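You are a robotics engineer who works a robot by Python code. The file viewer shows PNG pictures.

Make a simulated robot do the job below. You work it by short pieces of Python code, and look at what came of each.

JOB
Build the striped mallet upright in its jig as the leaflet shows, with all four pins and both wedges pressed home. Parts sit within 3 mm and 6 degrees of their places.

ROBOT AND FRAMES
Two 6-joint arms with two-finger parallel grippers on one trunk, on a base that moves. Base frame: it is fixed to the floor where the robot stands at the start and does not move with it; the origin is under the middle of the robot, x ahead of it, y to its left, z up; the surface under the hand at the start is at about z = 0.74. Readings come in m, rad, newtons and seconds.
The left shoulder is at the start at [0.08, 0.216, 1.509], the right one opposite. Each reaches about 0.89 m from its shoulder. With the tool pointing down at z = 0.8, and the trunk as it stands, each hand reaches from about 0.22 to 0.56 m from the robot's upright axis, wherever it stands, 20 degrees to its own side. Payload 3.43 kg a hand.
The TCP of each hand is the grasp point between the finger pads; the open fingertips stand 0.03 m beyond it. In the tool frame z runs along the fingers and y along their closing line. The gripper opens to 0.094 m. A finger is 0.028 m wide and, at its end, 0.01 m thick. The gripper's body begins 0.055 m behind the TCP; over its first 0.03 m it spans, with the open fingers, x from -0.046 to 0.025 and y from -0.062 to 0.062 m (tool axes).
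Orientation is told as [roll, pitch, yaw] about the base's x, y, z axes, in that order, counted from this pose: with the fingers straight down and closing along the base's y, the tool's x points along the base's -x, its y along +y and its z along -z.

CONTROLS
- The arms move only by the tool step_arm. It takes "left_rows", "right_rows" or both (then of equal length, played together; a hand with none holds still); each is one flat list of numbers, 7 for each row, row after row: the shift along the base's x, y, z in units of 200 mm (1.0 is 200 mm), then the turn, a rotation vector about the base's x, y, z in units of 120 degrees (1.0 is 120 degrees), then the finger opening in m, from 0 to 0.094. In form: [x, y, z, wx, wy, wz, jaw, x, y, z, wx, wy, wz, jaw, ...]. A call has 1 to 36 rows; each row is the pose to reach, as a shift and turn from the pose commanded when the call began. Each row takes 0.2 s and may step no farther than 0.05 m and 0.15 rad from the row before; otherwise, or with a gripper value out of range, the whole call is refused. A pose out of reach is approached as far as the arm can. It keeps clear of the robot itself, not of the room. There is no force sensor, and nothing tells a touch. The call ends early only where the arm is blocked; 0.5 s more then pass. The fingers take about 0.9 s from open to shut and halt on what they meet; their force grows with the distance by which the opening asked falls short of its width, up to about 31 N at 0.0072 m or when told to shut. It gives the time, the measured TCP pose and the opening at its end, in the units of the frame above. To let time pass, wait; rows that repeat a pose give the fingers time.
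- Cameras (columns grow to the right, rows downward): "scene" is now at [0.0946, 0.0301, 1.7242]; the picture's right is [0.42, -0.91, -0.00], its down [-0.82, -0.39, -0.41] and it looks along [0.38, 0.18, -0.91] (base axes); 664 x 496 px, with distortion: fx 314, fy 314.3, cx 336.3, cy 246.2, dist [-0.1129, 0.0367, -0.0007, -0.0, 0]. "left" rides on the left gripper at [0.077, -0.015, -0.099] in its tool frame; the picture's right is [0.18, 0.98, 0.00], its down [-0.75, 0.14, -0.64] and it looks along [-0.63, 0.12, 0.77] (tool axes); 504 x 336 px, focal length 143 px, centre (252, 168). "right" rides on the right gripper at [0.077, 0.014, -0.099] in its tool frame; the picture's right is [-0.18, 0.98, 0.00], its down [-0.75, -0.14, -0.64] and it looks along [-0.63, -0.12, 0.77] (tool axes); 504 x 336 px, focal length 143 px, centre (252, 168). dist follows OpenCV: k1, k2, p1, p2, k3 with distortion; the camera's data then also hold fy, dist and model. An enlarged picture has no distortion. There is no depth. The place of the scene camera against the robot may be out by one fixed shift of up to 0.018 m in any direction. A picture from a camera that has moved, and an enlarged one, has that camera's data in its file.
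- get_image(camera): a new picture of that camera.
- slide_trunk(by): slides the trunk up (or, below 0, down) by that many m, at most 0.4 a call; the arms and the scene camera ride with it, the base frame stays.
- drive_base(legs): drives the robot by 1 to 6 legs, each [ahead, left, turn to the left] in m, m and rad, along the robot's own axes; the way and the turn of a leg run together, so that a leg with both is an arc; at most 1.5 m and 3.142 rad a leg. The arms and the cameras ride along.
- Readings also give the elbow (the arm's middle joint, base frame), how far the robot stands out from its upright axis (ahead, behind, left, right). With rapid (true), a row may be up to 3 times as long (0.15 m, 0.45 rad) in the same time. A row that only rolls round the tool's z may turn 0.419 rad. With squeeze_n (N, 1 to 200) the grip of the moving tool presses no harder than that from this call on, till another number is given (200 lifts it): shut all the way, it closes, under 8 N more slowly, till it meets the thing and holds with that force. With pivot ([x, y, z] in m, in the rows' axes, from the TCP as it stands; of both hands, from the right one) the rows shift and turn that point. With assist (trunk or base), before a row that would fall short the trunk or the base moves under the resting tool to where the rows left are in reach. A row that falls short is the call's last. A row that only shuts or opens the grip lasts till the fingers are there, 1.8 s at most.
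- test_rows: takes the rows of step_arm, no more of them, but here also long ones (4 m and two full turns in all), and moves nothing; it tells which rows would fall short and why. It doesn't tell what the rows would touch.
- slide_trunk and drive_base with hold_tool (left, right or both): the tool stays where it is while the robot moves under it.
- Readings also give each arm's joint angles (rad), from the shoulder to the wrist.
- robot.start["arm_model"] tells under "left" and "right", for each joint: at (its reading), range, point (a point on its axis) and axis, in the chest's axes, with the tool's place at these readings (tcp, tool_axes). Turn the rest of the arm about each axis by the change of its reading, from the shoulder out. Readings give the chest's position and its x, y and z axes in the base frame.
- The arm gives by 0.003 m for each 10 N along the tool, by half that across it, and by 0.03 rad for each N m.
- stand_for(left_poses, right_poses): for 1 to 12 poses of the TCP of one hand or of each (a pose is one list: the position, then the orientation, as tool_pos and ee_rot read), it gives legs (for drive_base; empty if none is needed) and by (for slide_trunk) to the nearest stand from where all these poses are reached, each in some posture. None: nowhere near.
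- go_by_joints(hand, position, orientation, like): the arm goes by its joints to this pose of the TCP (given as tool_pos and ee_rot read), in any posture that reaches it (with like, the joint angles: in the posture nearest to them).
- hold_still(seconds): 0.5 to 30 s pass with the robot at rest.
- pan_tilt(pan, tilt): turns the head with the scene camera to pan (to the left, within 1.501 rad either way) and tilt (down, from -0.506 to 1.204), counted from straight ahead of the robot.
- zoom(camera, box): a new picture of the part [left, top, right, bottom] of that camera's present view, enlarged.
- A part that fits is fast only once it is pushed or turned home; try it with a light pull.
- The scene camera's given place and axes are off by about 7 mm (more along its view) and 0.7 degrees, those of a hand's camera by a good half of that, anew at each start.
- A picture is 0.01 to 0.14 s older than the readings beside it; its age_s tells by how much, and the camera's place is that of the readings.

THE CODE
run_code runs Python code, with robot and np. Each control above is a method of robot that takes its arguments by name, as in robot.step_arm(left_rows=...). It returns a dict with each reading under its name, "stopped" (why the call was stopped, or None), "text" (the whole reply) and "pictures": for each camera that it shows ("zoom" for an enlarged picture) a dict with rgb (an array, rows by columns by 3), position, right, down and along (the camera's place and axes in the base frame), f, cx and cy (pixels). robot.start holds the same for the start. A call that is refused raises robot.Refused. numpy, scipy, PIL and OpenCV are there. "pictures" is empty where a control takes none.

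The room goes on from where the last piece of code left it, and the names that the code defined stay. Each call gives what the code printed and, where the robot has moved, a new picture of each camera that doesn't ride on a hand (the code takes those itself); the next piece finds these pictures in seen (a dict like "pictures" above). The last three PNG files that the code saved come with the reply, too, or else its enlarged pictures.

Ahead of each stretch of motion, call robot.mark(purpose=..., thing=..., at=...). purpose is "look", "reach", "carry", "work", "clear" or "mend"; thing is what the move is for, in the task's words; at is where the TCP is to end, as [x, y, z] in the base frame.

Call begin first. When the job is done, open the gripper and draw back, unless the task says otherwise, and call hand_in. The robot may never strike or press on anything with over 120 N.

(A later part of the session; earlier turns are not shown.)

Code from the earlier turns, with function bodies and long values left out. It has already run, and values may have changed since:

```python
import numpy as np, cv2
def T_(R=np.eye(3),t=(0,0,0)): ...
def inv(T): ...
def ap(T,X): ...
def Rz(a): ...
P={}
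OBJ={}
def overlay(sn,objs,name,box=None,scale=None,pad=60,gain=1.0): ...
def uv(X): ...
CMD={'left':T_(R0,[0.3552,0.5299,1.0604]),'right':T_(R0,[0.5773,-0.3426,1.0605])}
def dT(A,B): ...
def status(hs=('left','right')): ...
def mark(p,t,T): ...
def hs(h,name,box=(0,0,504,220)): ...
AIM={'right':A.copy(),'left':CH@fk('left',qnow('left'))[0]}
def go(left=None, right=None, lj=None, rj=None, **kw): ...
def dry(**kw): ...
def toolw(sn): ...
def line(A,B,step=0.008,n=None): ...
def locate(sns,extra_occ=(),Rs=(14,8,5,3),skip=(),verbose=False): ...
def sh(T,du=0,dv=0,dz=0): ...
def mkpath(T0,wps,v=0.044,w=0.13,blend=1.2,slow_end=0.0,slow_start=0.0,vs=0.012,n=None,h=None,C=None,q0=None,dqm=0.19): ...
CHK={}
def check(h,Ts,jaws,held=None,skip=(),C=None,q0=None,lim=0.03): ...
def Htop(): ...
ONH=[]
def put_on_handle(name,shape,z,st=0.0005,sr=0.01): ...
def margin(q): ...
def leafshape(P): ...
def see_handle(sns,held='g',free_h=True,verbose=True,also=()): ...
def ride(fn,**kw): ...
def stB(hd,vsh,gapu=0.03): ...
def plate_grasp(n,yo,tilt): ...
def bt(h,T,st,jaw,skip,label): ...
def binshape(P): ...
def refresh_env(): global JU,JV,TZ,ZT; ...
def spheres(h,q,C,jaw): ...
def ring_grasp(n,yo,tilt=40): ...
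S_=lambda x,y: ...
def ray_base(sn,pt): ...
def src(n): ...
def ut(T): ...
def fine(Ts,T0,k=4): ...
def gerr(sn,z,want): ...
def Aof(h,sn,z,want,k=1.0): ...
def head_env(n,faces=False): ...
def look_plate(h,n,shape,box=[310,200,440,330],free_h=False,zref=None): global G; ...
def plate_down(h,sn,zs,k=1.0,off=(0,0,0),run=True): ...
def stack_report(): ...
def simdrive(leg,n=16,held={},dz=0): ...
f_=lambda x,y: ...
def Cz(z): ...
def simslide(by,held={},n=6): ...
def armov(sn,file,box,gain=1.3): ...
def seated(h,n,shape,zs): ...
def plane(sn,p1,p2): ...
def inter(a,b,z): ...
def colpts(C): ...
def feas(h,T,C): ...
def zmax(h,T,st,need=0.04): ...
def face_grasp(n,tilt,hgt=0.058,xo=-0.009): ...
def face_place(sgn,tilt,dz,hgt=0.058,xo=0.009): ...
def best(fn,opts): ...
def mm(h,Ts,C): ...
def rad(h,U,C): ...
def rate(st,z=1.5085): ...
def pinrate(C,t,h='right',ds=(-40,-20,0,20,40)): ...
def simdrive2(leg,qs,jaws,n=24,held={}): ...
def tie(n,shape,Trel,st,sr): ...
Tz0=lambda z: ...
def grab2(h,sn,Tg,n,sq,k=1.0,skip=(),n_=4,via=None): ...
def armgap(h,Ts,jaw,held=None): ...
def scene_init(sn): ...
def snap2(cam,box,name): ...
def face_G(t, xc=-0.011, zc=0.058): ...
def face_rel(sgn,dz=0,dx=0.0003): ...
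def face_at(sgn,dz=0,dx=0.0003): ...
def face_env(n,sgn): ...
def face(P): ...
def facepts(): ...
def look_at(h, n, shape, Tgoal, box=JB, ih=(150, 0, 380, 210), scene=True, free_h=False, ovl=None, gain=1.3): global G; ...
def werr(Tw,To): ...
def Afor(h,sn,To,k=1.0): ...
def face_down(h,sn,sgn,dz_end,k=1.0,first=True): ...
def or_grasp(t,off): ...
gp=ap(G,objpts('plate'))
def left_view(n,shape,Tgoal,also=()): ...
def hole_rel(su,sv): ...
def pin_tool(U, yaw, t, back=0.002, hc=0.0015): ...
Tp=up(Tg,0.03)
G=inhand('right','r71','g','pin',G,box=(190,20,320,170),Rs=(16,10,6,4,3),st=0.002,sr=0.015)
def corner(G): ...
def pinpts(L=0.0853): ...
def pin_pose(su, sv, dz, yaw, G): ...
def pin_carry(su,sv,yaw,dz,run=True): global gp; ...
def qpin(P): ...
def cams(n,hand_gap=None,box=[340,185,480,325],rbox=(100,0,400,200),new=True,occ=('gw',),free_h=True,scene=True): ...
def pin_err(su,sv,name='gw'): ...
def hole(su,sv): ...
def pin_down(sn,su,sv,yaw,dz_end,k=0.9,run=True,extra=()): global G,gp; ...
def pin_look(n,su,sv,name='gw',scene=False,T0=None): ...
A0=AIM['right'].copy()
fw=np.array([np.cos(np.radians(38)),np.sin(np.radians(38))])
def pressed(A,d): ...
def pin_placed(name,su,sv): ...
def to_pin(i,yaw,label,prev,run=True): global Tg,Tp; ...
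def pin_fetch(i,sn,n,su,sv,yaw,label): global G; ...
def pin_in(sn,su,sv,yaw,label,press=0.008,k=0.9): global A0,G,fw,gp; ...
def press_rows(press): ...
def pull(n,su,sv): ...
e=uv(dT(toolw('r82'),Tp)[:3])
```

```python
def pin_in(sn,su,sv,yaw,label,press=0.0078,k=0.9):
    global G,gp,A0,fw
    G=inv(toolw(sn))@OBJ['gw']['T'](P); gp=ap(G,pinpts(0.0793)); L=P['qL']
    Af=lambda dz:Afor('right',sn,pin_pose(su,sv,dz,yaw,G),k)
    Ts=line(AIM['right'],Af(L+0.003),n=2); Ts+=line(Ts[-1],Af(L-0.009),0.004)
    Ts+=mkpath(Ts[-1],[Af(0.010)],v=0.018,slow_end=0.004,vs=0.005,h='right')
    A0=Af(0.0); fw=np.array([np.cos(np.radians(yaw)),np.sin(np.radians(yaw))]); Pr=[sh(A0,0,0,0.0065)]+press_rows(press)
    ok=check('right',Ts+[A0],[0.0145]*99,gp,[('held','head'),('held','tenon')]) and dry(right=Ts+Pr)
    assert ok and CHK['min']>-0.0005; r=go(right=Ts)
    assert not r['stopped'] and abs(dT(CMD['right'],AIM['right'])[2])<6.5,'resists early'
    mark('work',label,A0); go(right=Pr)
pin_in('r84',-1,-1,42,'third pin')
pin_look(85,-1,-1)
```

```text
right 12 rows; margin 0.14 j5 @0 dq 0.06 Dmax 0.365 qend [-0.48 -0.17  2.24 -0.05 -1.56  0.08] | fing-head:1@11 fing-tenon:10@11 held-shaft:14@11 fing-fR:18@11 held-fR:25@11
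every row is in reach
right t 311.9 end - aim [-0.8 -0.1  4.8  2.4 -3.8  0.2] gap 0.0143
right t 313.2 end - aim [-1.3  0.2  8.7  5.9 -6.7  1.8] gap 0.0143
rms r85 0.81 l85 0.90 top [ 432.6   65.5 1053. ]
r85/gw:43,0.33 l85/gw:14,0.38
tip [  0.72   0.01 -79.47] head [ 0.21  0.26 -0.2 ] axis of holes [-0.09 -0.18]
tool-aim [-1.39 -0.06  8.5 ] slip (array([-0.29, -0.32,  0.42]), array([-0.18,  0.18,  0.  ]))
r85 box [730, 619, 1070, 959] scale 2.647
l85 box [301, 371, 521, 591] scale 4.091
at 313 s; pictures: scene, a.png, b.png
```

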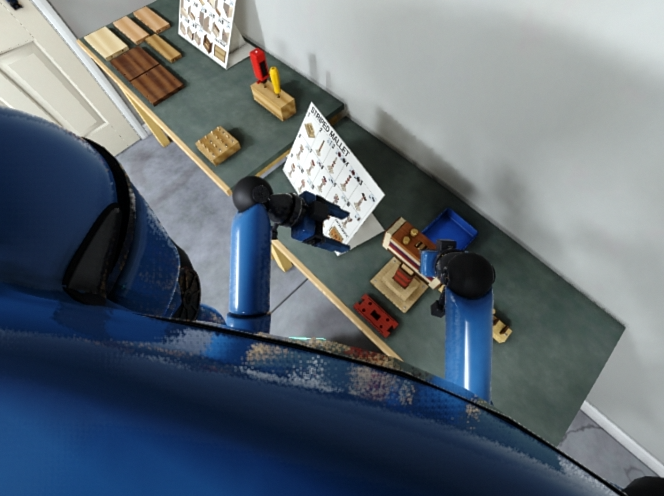

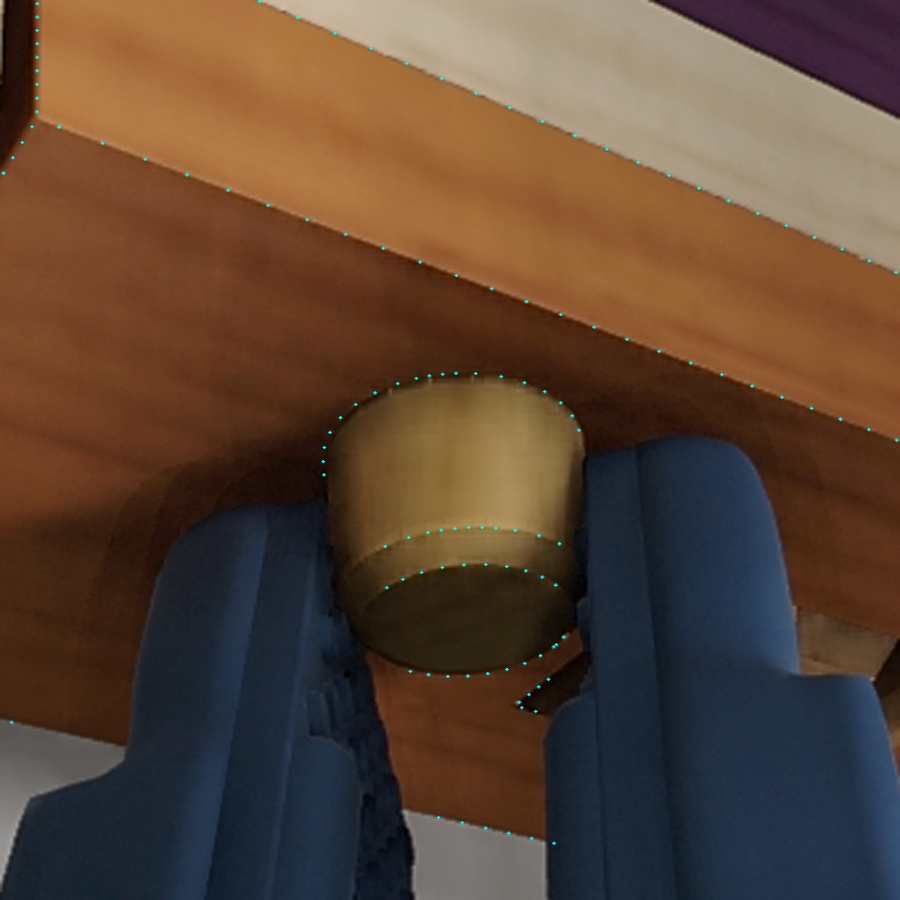

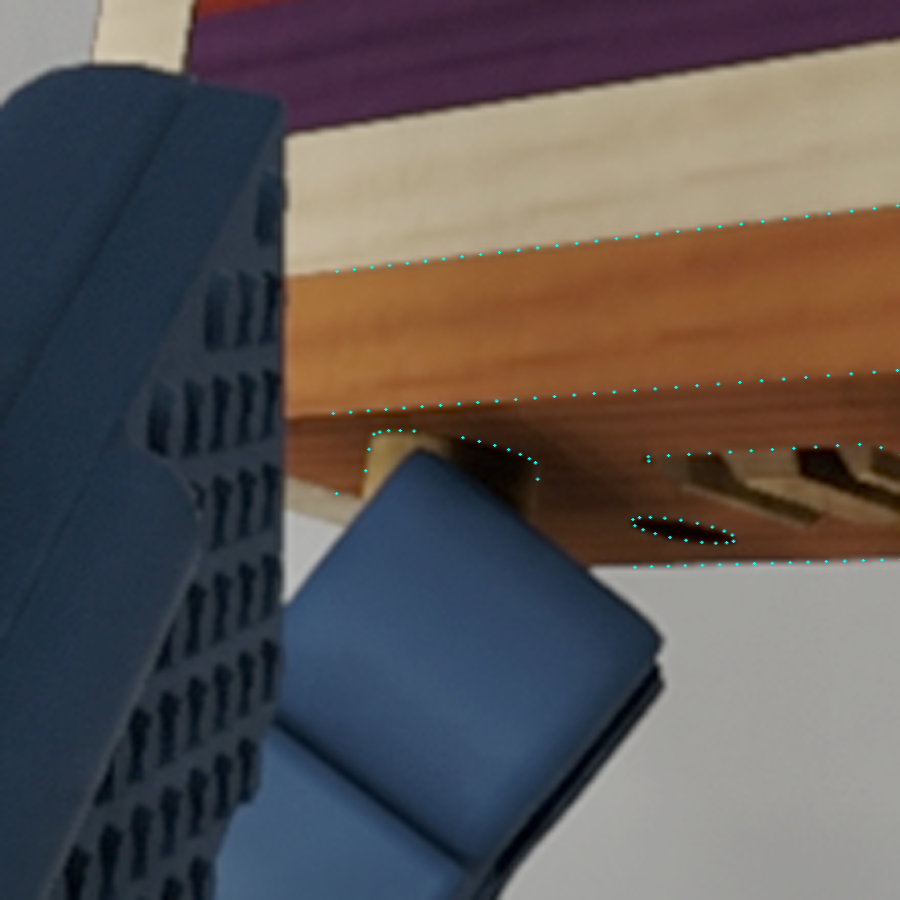

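```python
pull(86,-1,-1)
```

```text
right t 313.9 end - aim [-0.5  1.3  1.9  0.4 -3.   1.3] gap 0.0143
right t 315.1 end - aim [ 0.4  1.9  1.1 -2.2 -0.3 -0.6] gap 0.0154
rms r86 0.89 l86 0.88 top [ 432.8   66.2 1053.1]
r86/gw:58,0.28 l86/gw:18,0.47
tip [ -0.65  -0.39 -79.08] head [-0.14  0.23  0.18] axis of holes [0.4  0.91]
tool-aim [0.29 1.49 0.6 ] slip (array([-0.09,  0.05, -2.77]), array([ 0.16,  0.3 , 84.55]))
r86 box [730, 604, 1070, 944] scale 2.647
l86 box [297, 375, 517, 595] scale 4.091
at 315 s; pictures: scene, a.png, b.png
```

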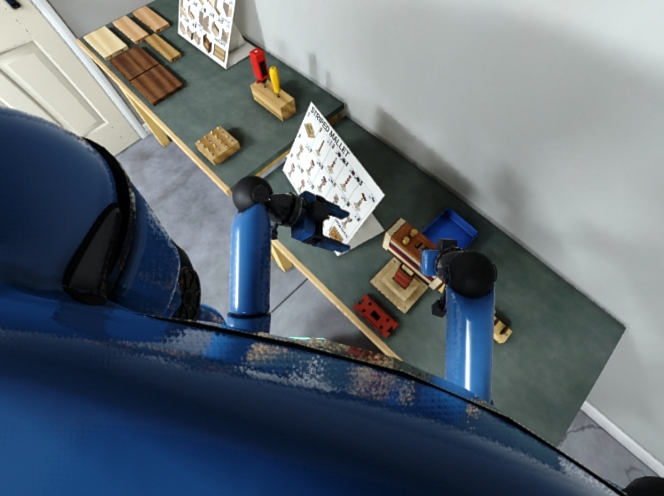

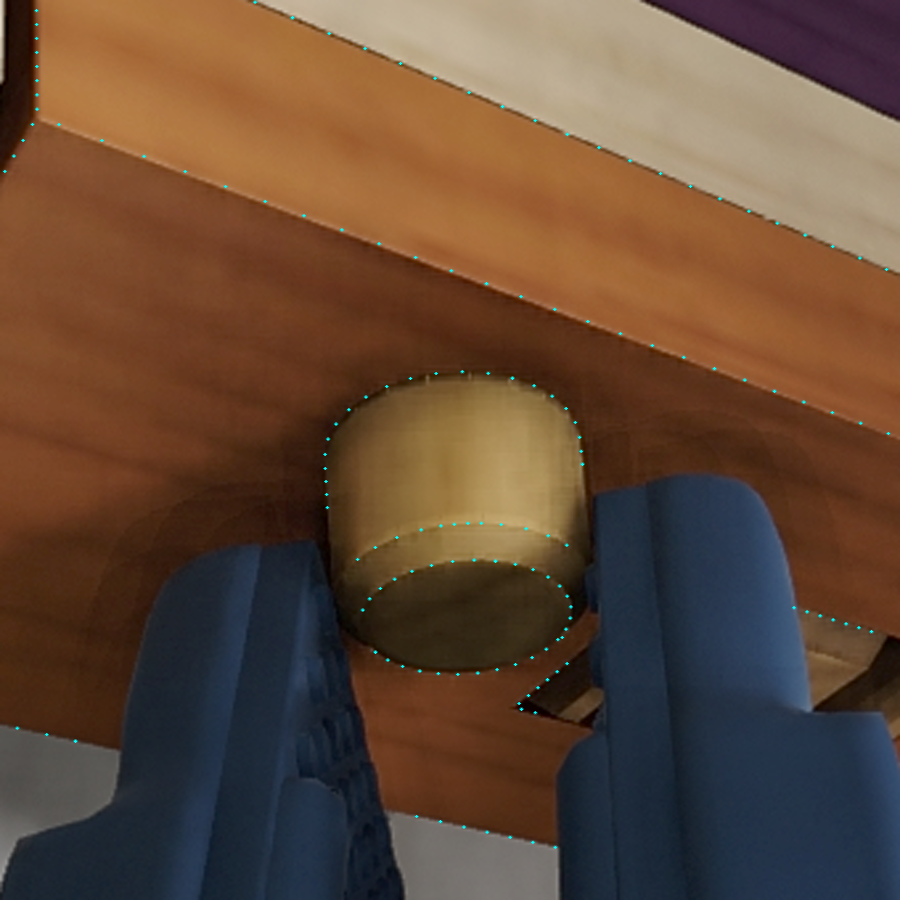

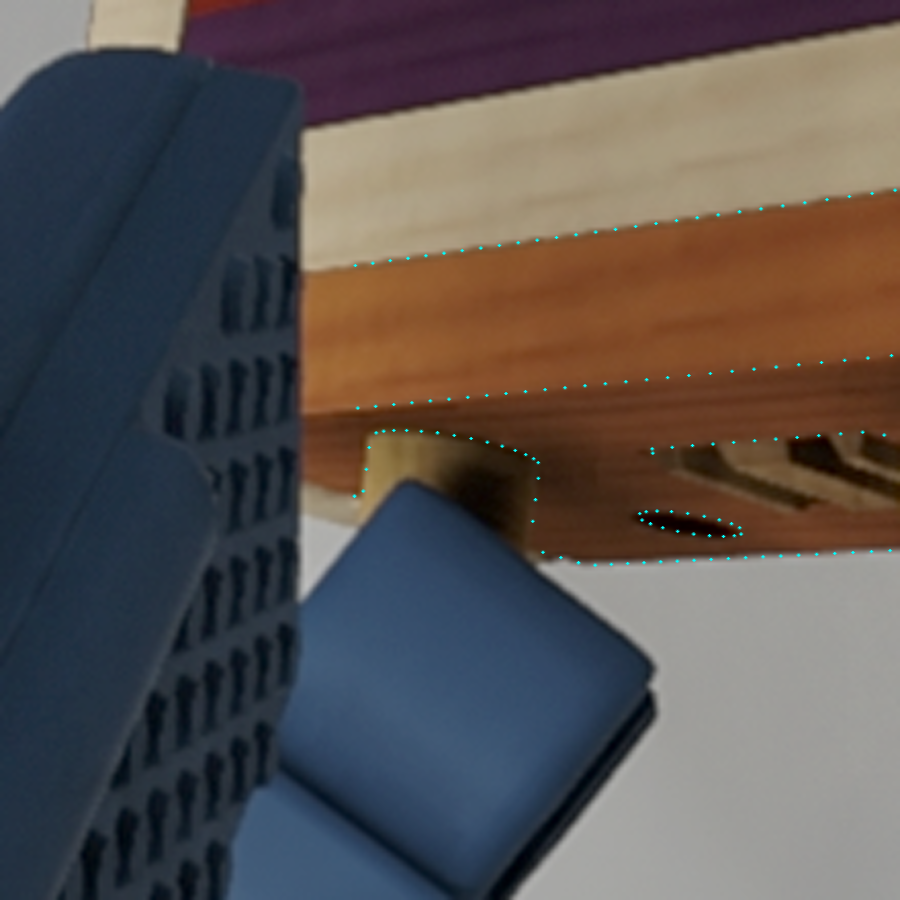

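```python
pin_placed('P3',-1,-1)
to_pin(3,10,'fourth pin','third pin')
hs('right','r87'); locate(['r87'],['H']+ONH); e=uv(dT(toolw('r87'),Tp)[:3]); print('tool',e,dT(toolw('r87'),Tp)[3:])
overlay('r87',['rack','pin3','wed0','wed1'],'c.png',gain=1.4)
assert np.abs(e).max()<4
pin_fetch(3,'r87',88,1,-1,40,'fourth pin')
```

```text
right 36 rows; margin 0.27 j3 @0 dq 0.04 Dmax 0.518 qend [ 0.25 -0.21  1.64  0.04 -0.91 -0.08] | fing-P3:14@0 fing-pin3:19@35 fing-fR:25@10 fing-head:26@0 fing-tenon:30@2
right 3 rows; margin 0.27 j3 @2 dq 0.04 Dmax 0.362 qend [-0.46 -0.13  2.29 -0.05 -1.65  0.06] | fing-P3:4@0 fing-head:6@0 fing-tenon:14@0 fing-fR:15@0
every row is in reach
right t 316.3 end - aim [-0.9  0.4  0.6 -2.  -0.5 -0.6] gap 0.0283
every row is in reach
right t 319.1 end - aim [-0.8  0.7  0.3  5.   1.9  3.5] gap 0.0283
r87 jit [ 0.8283  0.4658 -0.4733 -0.7884 -0.1755  0.8214] n 679
tool [-0.6911  1.3937  0.7   ] [5.7 1.5 2.2]
r87 box [829, 118, 2368, 791] scale 0.910
right 3 rows; margin 0.34 j2 @0 dq 0.05 Dmax 0.543 qend [ 0.25 -0.18  1.53  0.04 -0.82 -0.08] | fing-wed0:27@2
every row is in reach
right t 320.8 end - aim [-0.3  0.9  2.2 -1.1 -1.   3.8] gap 0.0145
r88/g:120,0.13
in hand (array([ 0.23,  0.01, -2.2 ]), array([-0.08, -0.04, -0.  ]))
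low corner: ahead -2.2 side 0.1 up 4.7
right 60 rows; margin 0.09 j5 @51 dq 0.04 Dmax 0.541 qend [-0.42  0.04  2.36 -0.05 -1.88  0.06] | held-head:9@59 held-P3:17@59 held-tenon:17@59 held-fR:22@51 held-wed0:24@12 fing-wed0:31@0
every row is in reach
gap to the other arm 0.192
[24, 24, 24, 35, 72, 114, 156, 139, 123, 97, 61, 31, 21, 16, 9]
right t 324.3 end - aim [-0.8 -0.1  0.6  2.2 -2.2  5.2] gap 0.0145
rms r89 0.94 l89 0.85 s89 0.82 top [ 432.9   65.4 1052.8]
r89/gw:143,0.12 l89/gw:83,0.25 s89/gw:6,0.16
tip [-0.7   2.17  9.12] head [-0.49  1.58 88.38] axis of holes [0.41 0.19]
tool-aim [-0.92 -0.22  0.5 ]
r89 box [552, 222, 1212, 882] scale 1.364
l89 box [253, 391, 653, 791] scale 2.250
at 324 s; pictures: scene, c.png, a.png, b.png
```

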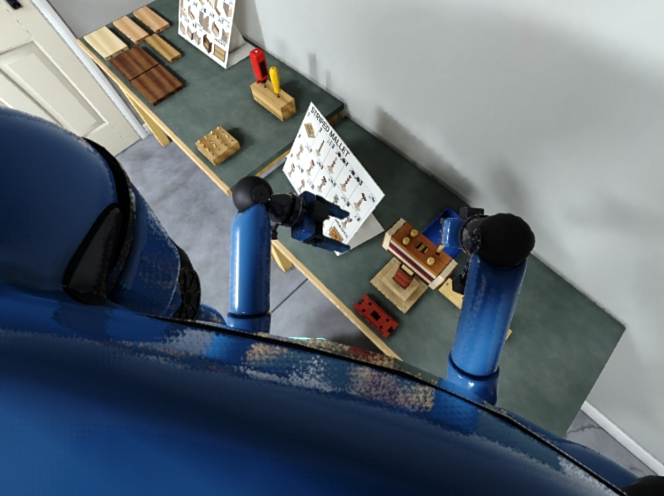

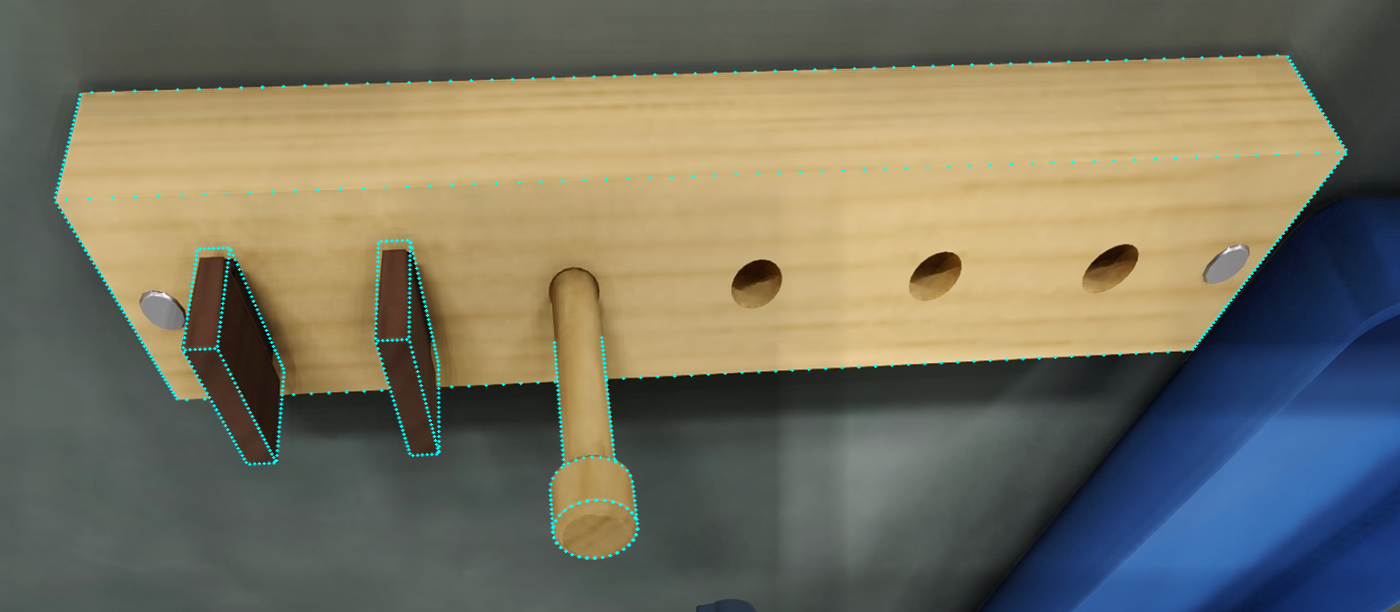

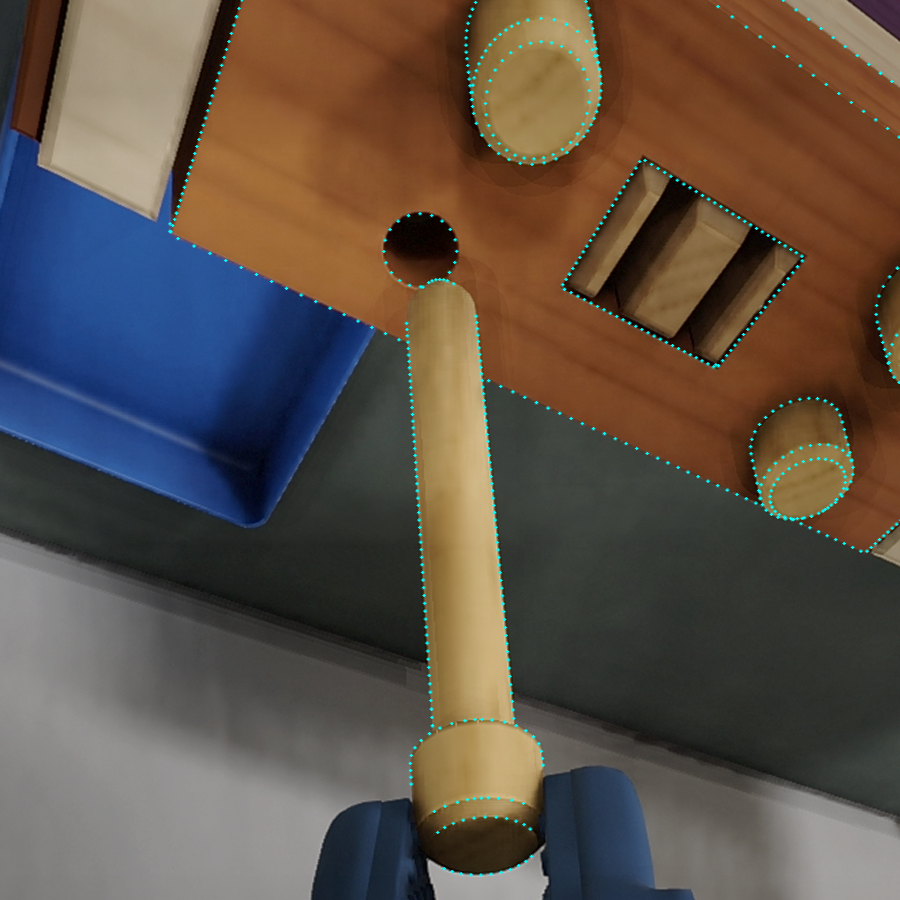

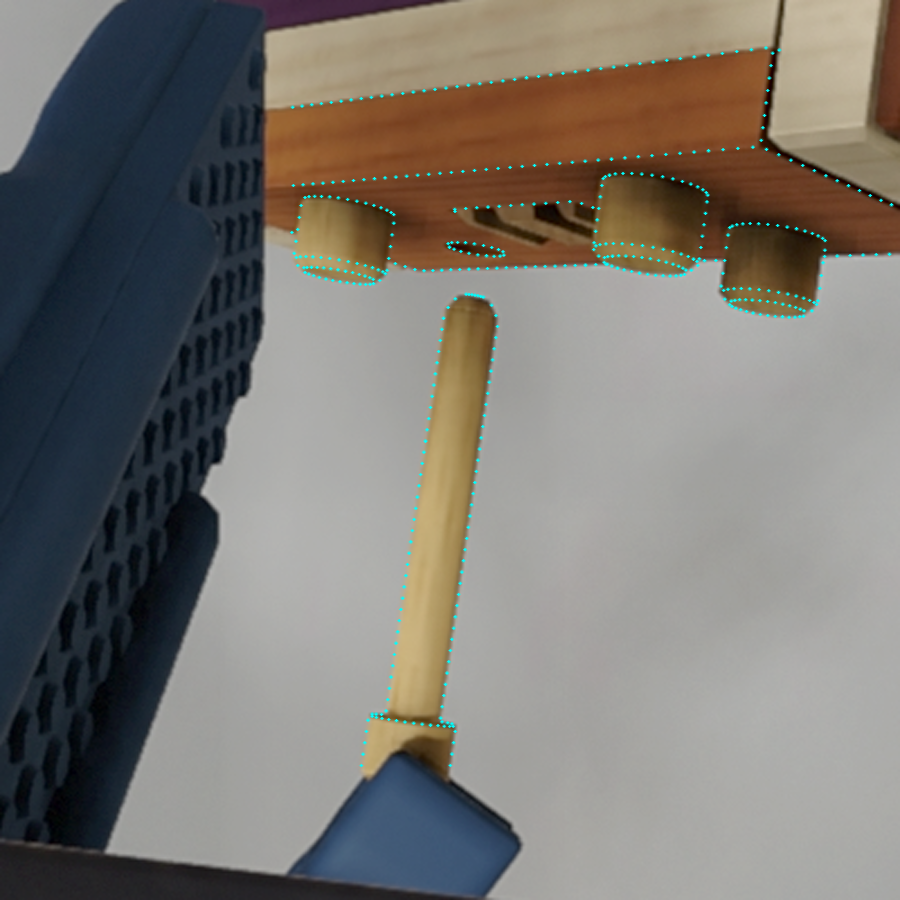

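```python
pin_in('r89',1,-1,40,'fourth pin',press=0.0088)
pin_look(90,1,-1)
```

```text
right 13 rows; margin 0.14 j5 @0 dq 0.06 Dmax 0.380 qend [-0.41 -0.1   2.19 -0.04 -1.57  0.06] | fing-head:4@12 fing-P3:7@12 fing-tenon:8@12 held-shaft:15@12 held-P3:15@11 fing-fR:19@12 held-fR:25@12
every row is in reach
right t 327.0 end - aim [-0.6  1.2  4.2  4.2 -0.  -3.7] gap 0.0144
right t 328.5 end - aim [-0.9 -0.5  8.5 11.  -3.7 -3.5] gap 0.0144
rms r90 0.95 l90 0.91 top [ 433.9   65.5 1053.2]
r90/gw:49,0.34 l90/gw:3,1.37
tip [  0.64   1.08 -79.98] head [ 0.46  1.08 -0.72] axis of holes [ 1.   -0.21]
tool-aim [-1.46 -0.56  8.7 ] slip (array([ 0.82,  0.27, -0.25]), array([-0.37,  0.04, -0.02]))
r90 box [730, 611, 1070, 951] scale 2.647
l90 box [364, 389, 584, 609] scale 4.091
at 328 s; pictures: scene, a.png, b.png
```

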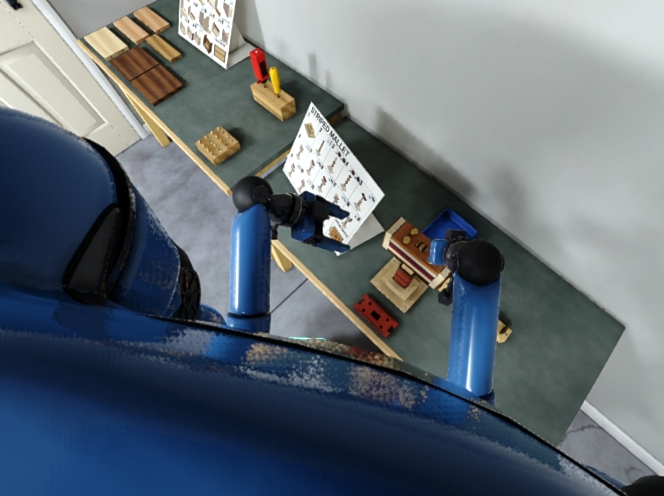

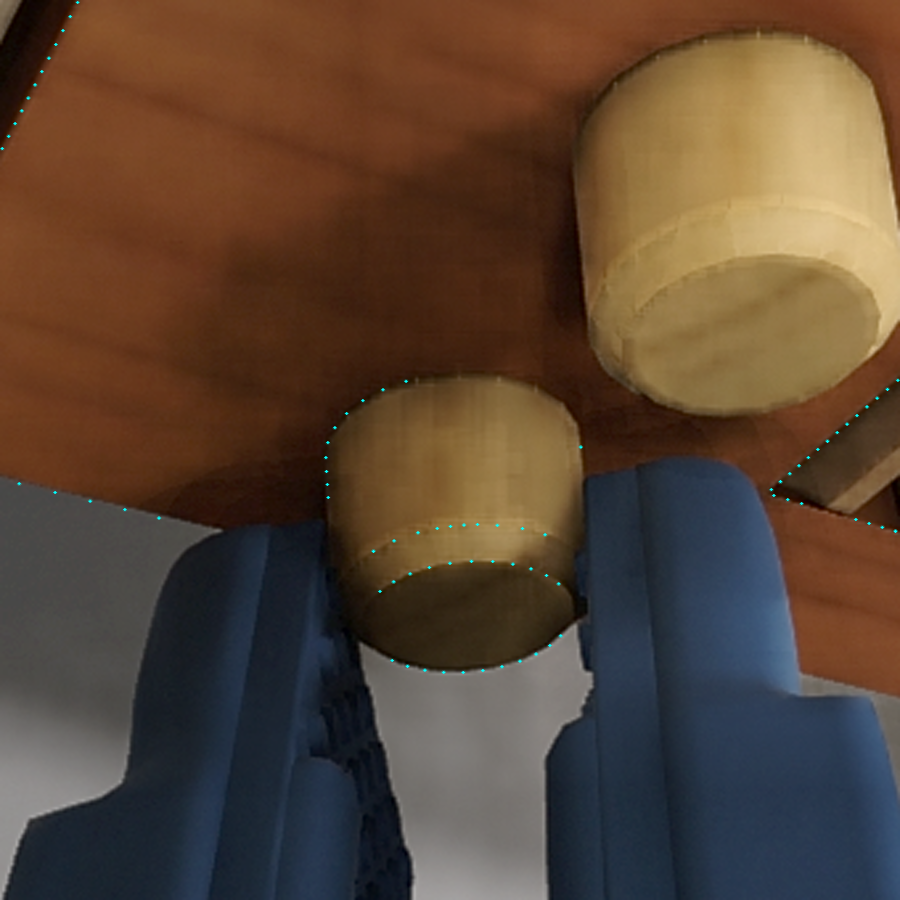

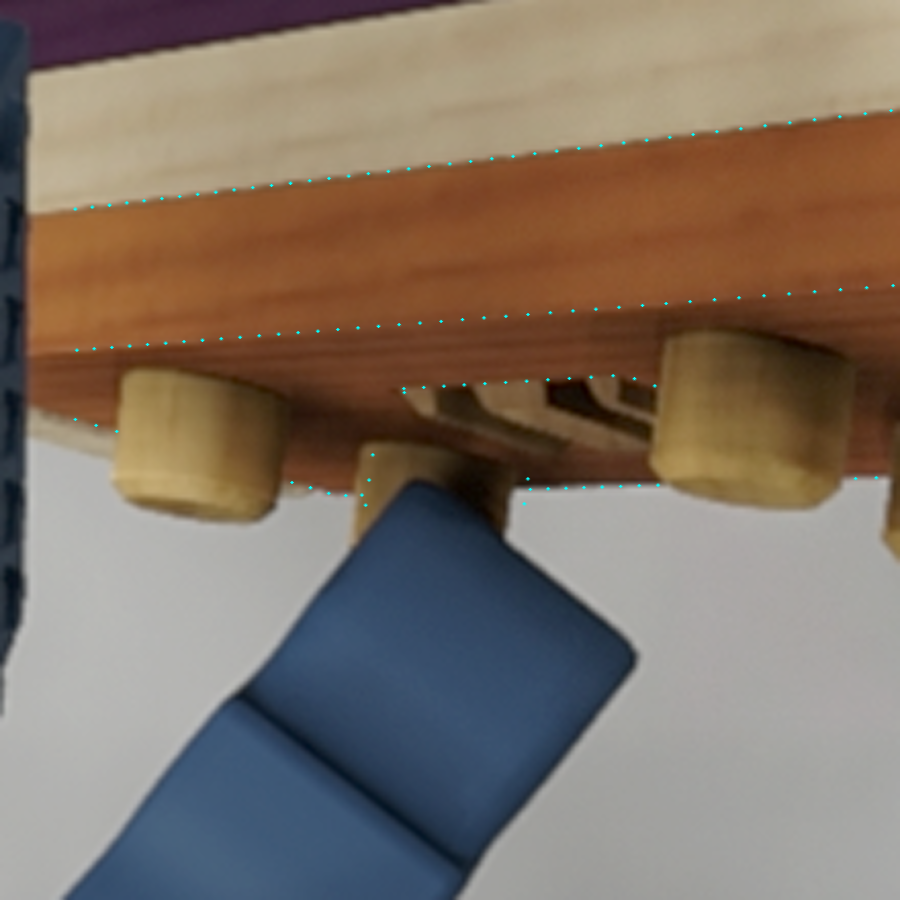

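```python
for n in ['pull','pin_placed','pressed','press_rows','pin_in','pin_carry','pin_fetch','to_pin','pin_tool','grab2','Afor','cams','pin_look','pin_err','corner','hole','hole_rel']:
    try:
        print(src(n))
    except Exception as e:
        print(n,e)
status()
```

```text
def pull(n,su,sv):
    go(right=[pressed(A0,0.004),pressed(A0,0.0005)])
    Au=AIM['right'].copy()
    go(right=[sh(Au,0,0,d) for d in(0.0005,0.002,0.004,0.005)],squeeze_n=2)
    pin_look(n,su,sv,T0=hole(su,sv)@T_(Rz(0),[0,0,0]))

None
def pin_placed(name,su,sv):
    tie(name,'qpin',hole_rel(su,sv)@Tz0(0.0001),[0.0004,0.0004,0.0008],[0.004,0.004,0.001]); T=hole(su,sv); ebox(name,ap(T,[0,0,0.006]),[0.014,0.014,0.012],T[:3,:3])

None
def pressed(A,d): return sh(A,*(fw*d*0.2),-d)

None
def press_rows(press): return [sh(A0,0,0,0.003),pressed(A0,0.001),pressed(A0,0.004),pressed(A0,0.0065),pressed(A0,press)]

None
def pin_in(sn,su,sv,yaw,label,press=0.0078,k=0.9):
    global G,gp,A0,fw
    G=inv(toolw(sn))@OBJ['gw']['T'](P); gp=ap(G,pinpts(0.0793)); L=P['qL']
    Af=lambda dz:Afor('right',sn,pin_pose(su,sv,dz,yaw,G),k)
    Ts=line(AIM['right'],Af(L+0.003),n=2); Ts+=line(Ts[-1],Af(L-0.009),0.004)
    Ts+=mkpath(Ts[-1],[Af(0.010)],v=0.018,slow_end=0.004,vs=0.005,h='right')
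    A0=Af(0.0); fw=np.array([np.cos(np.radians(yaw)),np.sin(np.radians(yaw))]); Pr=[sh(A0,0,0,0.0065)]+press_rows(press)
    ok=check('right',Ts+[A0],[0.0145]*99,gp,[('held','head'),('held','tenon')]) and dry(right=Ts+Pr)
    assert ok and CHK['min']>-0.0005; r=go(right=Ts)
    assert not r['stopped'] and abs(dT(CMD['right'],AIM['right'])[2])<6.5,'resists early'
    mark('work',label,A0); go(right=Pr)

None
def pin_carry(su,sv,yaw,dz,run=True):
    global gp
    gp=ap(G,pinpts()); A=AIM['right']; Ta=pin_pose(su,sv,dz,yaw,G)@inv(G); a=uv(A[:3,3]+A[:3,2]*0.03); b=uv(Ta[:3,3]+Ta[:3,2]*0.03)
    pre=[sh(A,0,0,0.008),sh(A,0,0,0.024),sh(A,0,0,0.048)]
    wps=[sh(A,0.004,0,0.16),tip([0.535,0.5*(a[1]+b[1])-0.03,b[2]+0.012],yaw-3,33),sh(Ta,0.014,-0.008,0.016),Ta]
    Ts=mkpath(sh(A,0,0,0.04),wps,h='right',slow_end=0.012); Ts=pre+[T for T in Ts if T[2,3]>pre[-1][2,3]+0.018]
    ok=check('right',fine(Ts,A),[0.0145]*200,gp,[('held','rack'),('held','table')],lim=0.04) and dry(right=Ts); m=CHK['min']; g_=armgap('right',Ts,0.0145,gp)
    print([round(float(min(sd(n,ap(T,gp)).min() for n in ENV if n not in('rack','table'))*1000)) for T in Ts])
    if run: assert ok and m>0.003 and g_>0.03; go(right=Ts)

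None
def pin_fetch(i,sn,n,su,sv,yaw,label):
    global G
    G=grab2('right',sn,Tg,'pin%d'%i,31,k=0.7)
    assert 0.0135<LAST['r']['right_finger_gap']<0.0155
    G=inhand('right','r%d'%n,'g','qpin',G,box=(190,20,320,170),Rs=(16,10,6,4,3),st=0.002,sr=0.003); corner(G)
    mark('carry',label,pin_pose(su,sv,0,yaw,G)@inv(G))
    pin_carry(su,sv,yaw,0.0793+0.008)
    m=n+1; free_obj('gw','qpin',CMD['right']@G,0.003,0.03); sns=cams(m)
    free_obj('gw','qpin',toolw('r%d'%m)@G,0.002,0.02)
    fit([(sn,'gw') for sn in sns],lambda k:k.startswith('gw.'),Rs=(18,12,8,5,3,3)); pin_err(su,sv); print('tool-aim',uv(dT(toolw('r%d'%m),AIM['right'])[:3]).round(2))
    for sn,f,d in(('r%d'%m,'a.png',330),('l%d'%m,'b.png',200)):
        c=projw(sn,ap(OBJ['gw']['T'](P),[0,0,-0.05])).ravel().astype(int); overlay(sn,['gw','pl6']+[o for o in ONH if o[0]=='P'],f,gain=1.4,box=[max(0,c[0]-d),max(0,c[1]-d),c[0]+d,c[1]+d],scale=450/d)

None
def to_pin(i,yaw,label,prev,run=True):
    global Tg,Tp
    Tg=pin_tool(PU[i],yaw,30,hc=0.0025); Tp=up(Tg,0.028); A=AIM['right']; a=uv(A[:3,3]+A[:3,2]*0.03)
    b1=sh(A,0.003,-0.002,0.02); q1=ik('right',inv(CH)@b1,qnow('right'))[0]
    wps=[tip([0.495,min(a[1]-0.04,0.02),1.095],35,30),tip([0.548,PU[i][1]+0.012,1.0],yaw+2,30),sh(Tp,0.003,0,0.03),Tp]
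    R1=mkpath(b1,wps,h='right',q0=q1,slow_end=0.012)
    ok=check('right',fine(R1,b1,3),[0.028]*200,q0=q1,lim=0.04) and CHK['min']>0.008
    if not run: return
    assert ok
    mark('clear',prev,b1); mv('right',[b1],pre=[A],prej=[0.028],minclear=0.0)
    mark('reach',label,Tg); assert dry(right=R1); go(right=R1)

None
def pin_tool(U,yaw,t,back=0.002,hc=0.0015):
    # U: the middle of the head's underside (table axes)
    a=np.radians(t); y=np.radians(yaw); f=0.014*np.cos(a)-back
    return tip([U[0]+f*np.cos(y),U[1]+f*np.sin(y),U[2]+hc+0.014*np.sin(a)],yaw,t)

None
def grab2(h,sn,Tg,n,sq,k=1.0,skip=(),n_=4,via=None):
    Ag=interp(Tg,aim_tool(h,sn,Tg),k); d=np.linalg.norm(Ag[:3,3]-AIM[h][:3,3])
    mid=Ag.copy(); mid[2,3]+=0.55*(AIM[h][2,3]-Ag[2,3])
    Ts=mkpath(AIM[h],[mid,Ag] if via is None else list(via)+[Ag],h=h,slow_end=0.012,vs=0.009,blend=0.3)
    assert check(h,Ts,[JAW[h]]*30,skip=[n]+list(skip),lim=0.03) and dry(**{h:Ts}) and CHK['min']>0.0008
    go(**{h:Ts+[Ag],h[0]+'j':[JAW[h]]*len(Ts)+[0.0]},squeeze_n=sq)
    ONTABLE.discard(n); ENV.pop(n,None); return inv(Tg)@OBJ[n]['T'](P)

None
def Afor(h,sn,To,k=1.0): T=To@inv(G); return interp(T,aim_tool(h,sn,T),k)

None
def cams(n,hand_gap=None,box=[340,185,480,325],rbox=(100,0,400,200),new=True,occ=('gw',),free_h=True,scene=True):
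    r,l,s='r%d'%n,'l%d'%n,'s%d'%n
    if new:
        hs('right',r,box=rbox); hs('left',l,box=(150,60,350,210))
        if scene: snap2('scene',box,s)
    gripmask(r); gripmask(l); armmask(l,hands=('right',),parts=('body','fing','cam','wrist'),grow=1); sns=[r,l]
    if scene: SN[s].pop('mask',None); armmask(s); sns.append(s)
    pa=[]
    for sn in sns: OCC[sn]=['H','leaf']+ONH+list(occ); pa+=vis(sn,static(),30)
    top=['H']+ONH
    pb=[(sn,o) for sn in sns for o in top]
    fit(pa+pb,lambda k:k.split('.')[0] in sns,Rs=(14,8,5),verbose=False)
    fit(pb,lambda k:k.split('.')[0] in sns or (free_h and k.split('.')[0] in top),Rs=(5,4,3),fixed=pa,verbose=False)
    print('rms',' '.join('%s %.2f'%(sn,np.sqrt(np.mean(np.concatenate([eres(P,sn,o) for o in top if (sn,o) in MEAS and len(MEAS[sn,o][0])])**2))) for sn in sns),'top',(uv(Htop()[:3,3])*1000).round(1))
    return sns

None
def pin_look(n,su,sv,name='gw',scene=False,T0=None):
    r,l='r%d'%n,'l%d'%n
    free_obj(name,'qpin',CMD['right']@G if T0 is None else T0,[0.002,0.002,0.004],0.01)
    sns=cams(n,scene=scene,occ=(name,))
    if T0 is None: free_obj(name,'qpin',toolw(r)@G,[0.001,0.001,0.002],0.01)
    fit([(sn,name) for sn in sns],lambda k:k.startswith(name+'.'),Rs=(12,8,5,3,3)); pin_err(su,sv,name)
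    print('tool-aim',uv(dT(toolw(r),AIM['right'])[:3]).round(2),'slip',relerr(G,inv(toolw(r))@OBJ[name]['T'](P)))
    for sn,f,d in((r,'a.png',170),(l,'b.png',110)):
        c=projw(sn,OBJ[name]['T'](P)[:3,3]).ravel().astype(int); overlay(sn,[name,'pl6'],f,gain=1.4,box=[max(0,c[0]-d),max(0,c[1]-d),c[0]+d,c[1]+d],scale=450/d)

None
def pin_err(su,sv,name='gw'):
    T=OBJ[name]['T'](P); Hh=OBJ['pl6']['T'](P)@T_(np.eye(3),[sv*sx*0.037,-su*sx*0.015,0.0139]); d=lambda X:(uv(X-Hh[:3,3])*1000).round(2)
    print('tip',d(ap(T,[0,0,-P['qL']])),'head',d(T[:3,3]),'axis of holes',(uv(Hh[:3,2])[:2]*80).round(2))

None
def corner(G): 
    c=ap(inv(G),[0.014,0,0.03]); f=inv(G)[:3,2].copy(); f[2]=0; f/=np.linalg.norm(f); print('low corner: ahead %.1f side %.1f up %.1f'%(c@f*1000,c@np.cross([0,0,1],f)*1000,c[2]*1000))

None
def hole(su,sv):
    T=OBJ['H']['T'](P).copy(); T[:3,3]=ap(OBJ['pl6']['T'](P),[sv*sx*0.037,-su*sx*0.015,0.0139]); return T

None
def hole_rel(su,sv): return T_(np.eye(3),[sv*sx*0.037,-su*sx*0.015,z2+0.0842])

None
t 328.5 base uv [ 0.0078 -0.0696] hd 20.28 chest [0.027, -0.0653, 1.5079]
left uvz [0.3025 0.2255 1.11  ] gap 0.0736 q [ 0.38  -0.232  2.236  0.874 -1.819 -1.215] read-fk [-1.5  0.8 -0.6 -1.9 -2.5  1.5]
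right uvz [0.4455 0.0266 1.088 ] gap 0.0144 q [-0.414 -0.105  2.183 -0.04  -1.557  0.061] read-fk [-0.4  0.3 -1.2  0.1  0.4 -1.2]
at 328 s; pictures: none, as the robot has not moved
```

```python
pull(91,1,-1)
```

```text
right t 329.3 end - aim [-1.4 -1.   0.8  2.4  3.4 -0.8] gap 0.0144
right t 330.4 end - aim [-0.1  1.2  0.8 -0.6  5.3 -1. ] gap 0.0153
rms r91 1.02 l91 0.86 top [ 433.8   66.4 1053.2]
r91/gw:67,0.37 l91/gw:19,0.63
tip [ -1.11  -0.23 -78.94] head [-0.66  0.5   0.32] axis of holes [0.61 0.64]
tool-aim [0.16 1.74 0.3 ] slip (array([-0.49, -0.31, -3.34]), array([-0.53,  0.07, 79.01]))
r91 box [728, 590, 1068, 930] scale 2.647
l91 box [355, 393, 575, 613] scale 4.091
at 330 s; pictures: scene, a.png, b.png
```

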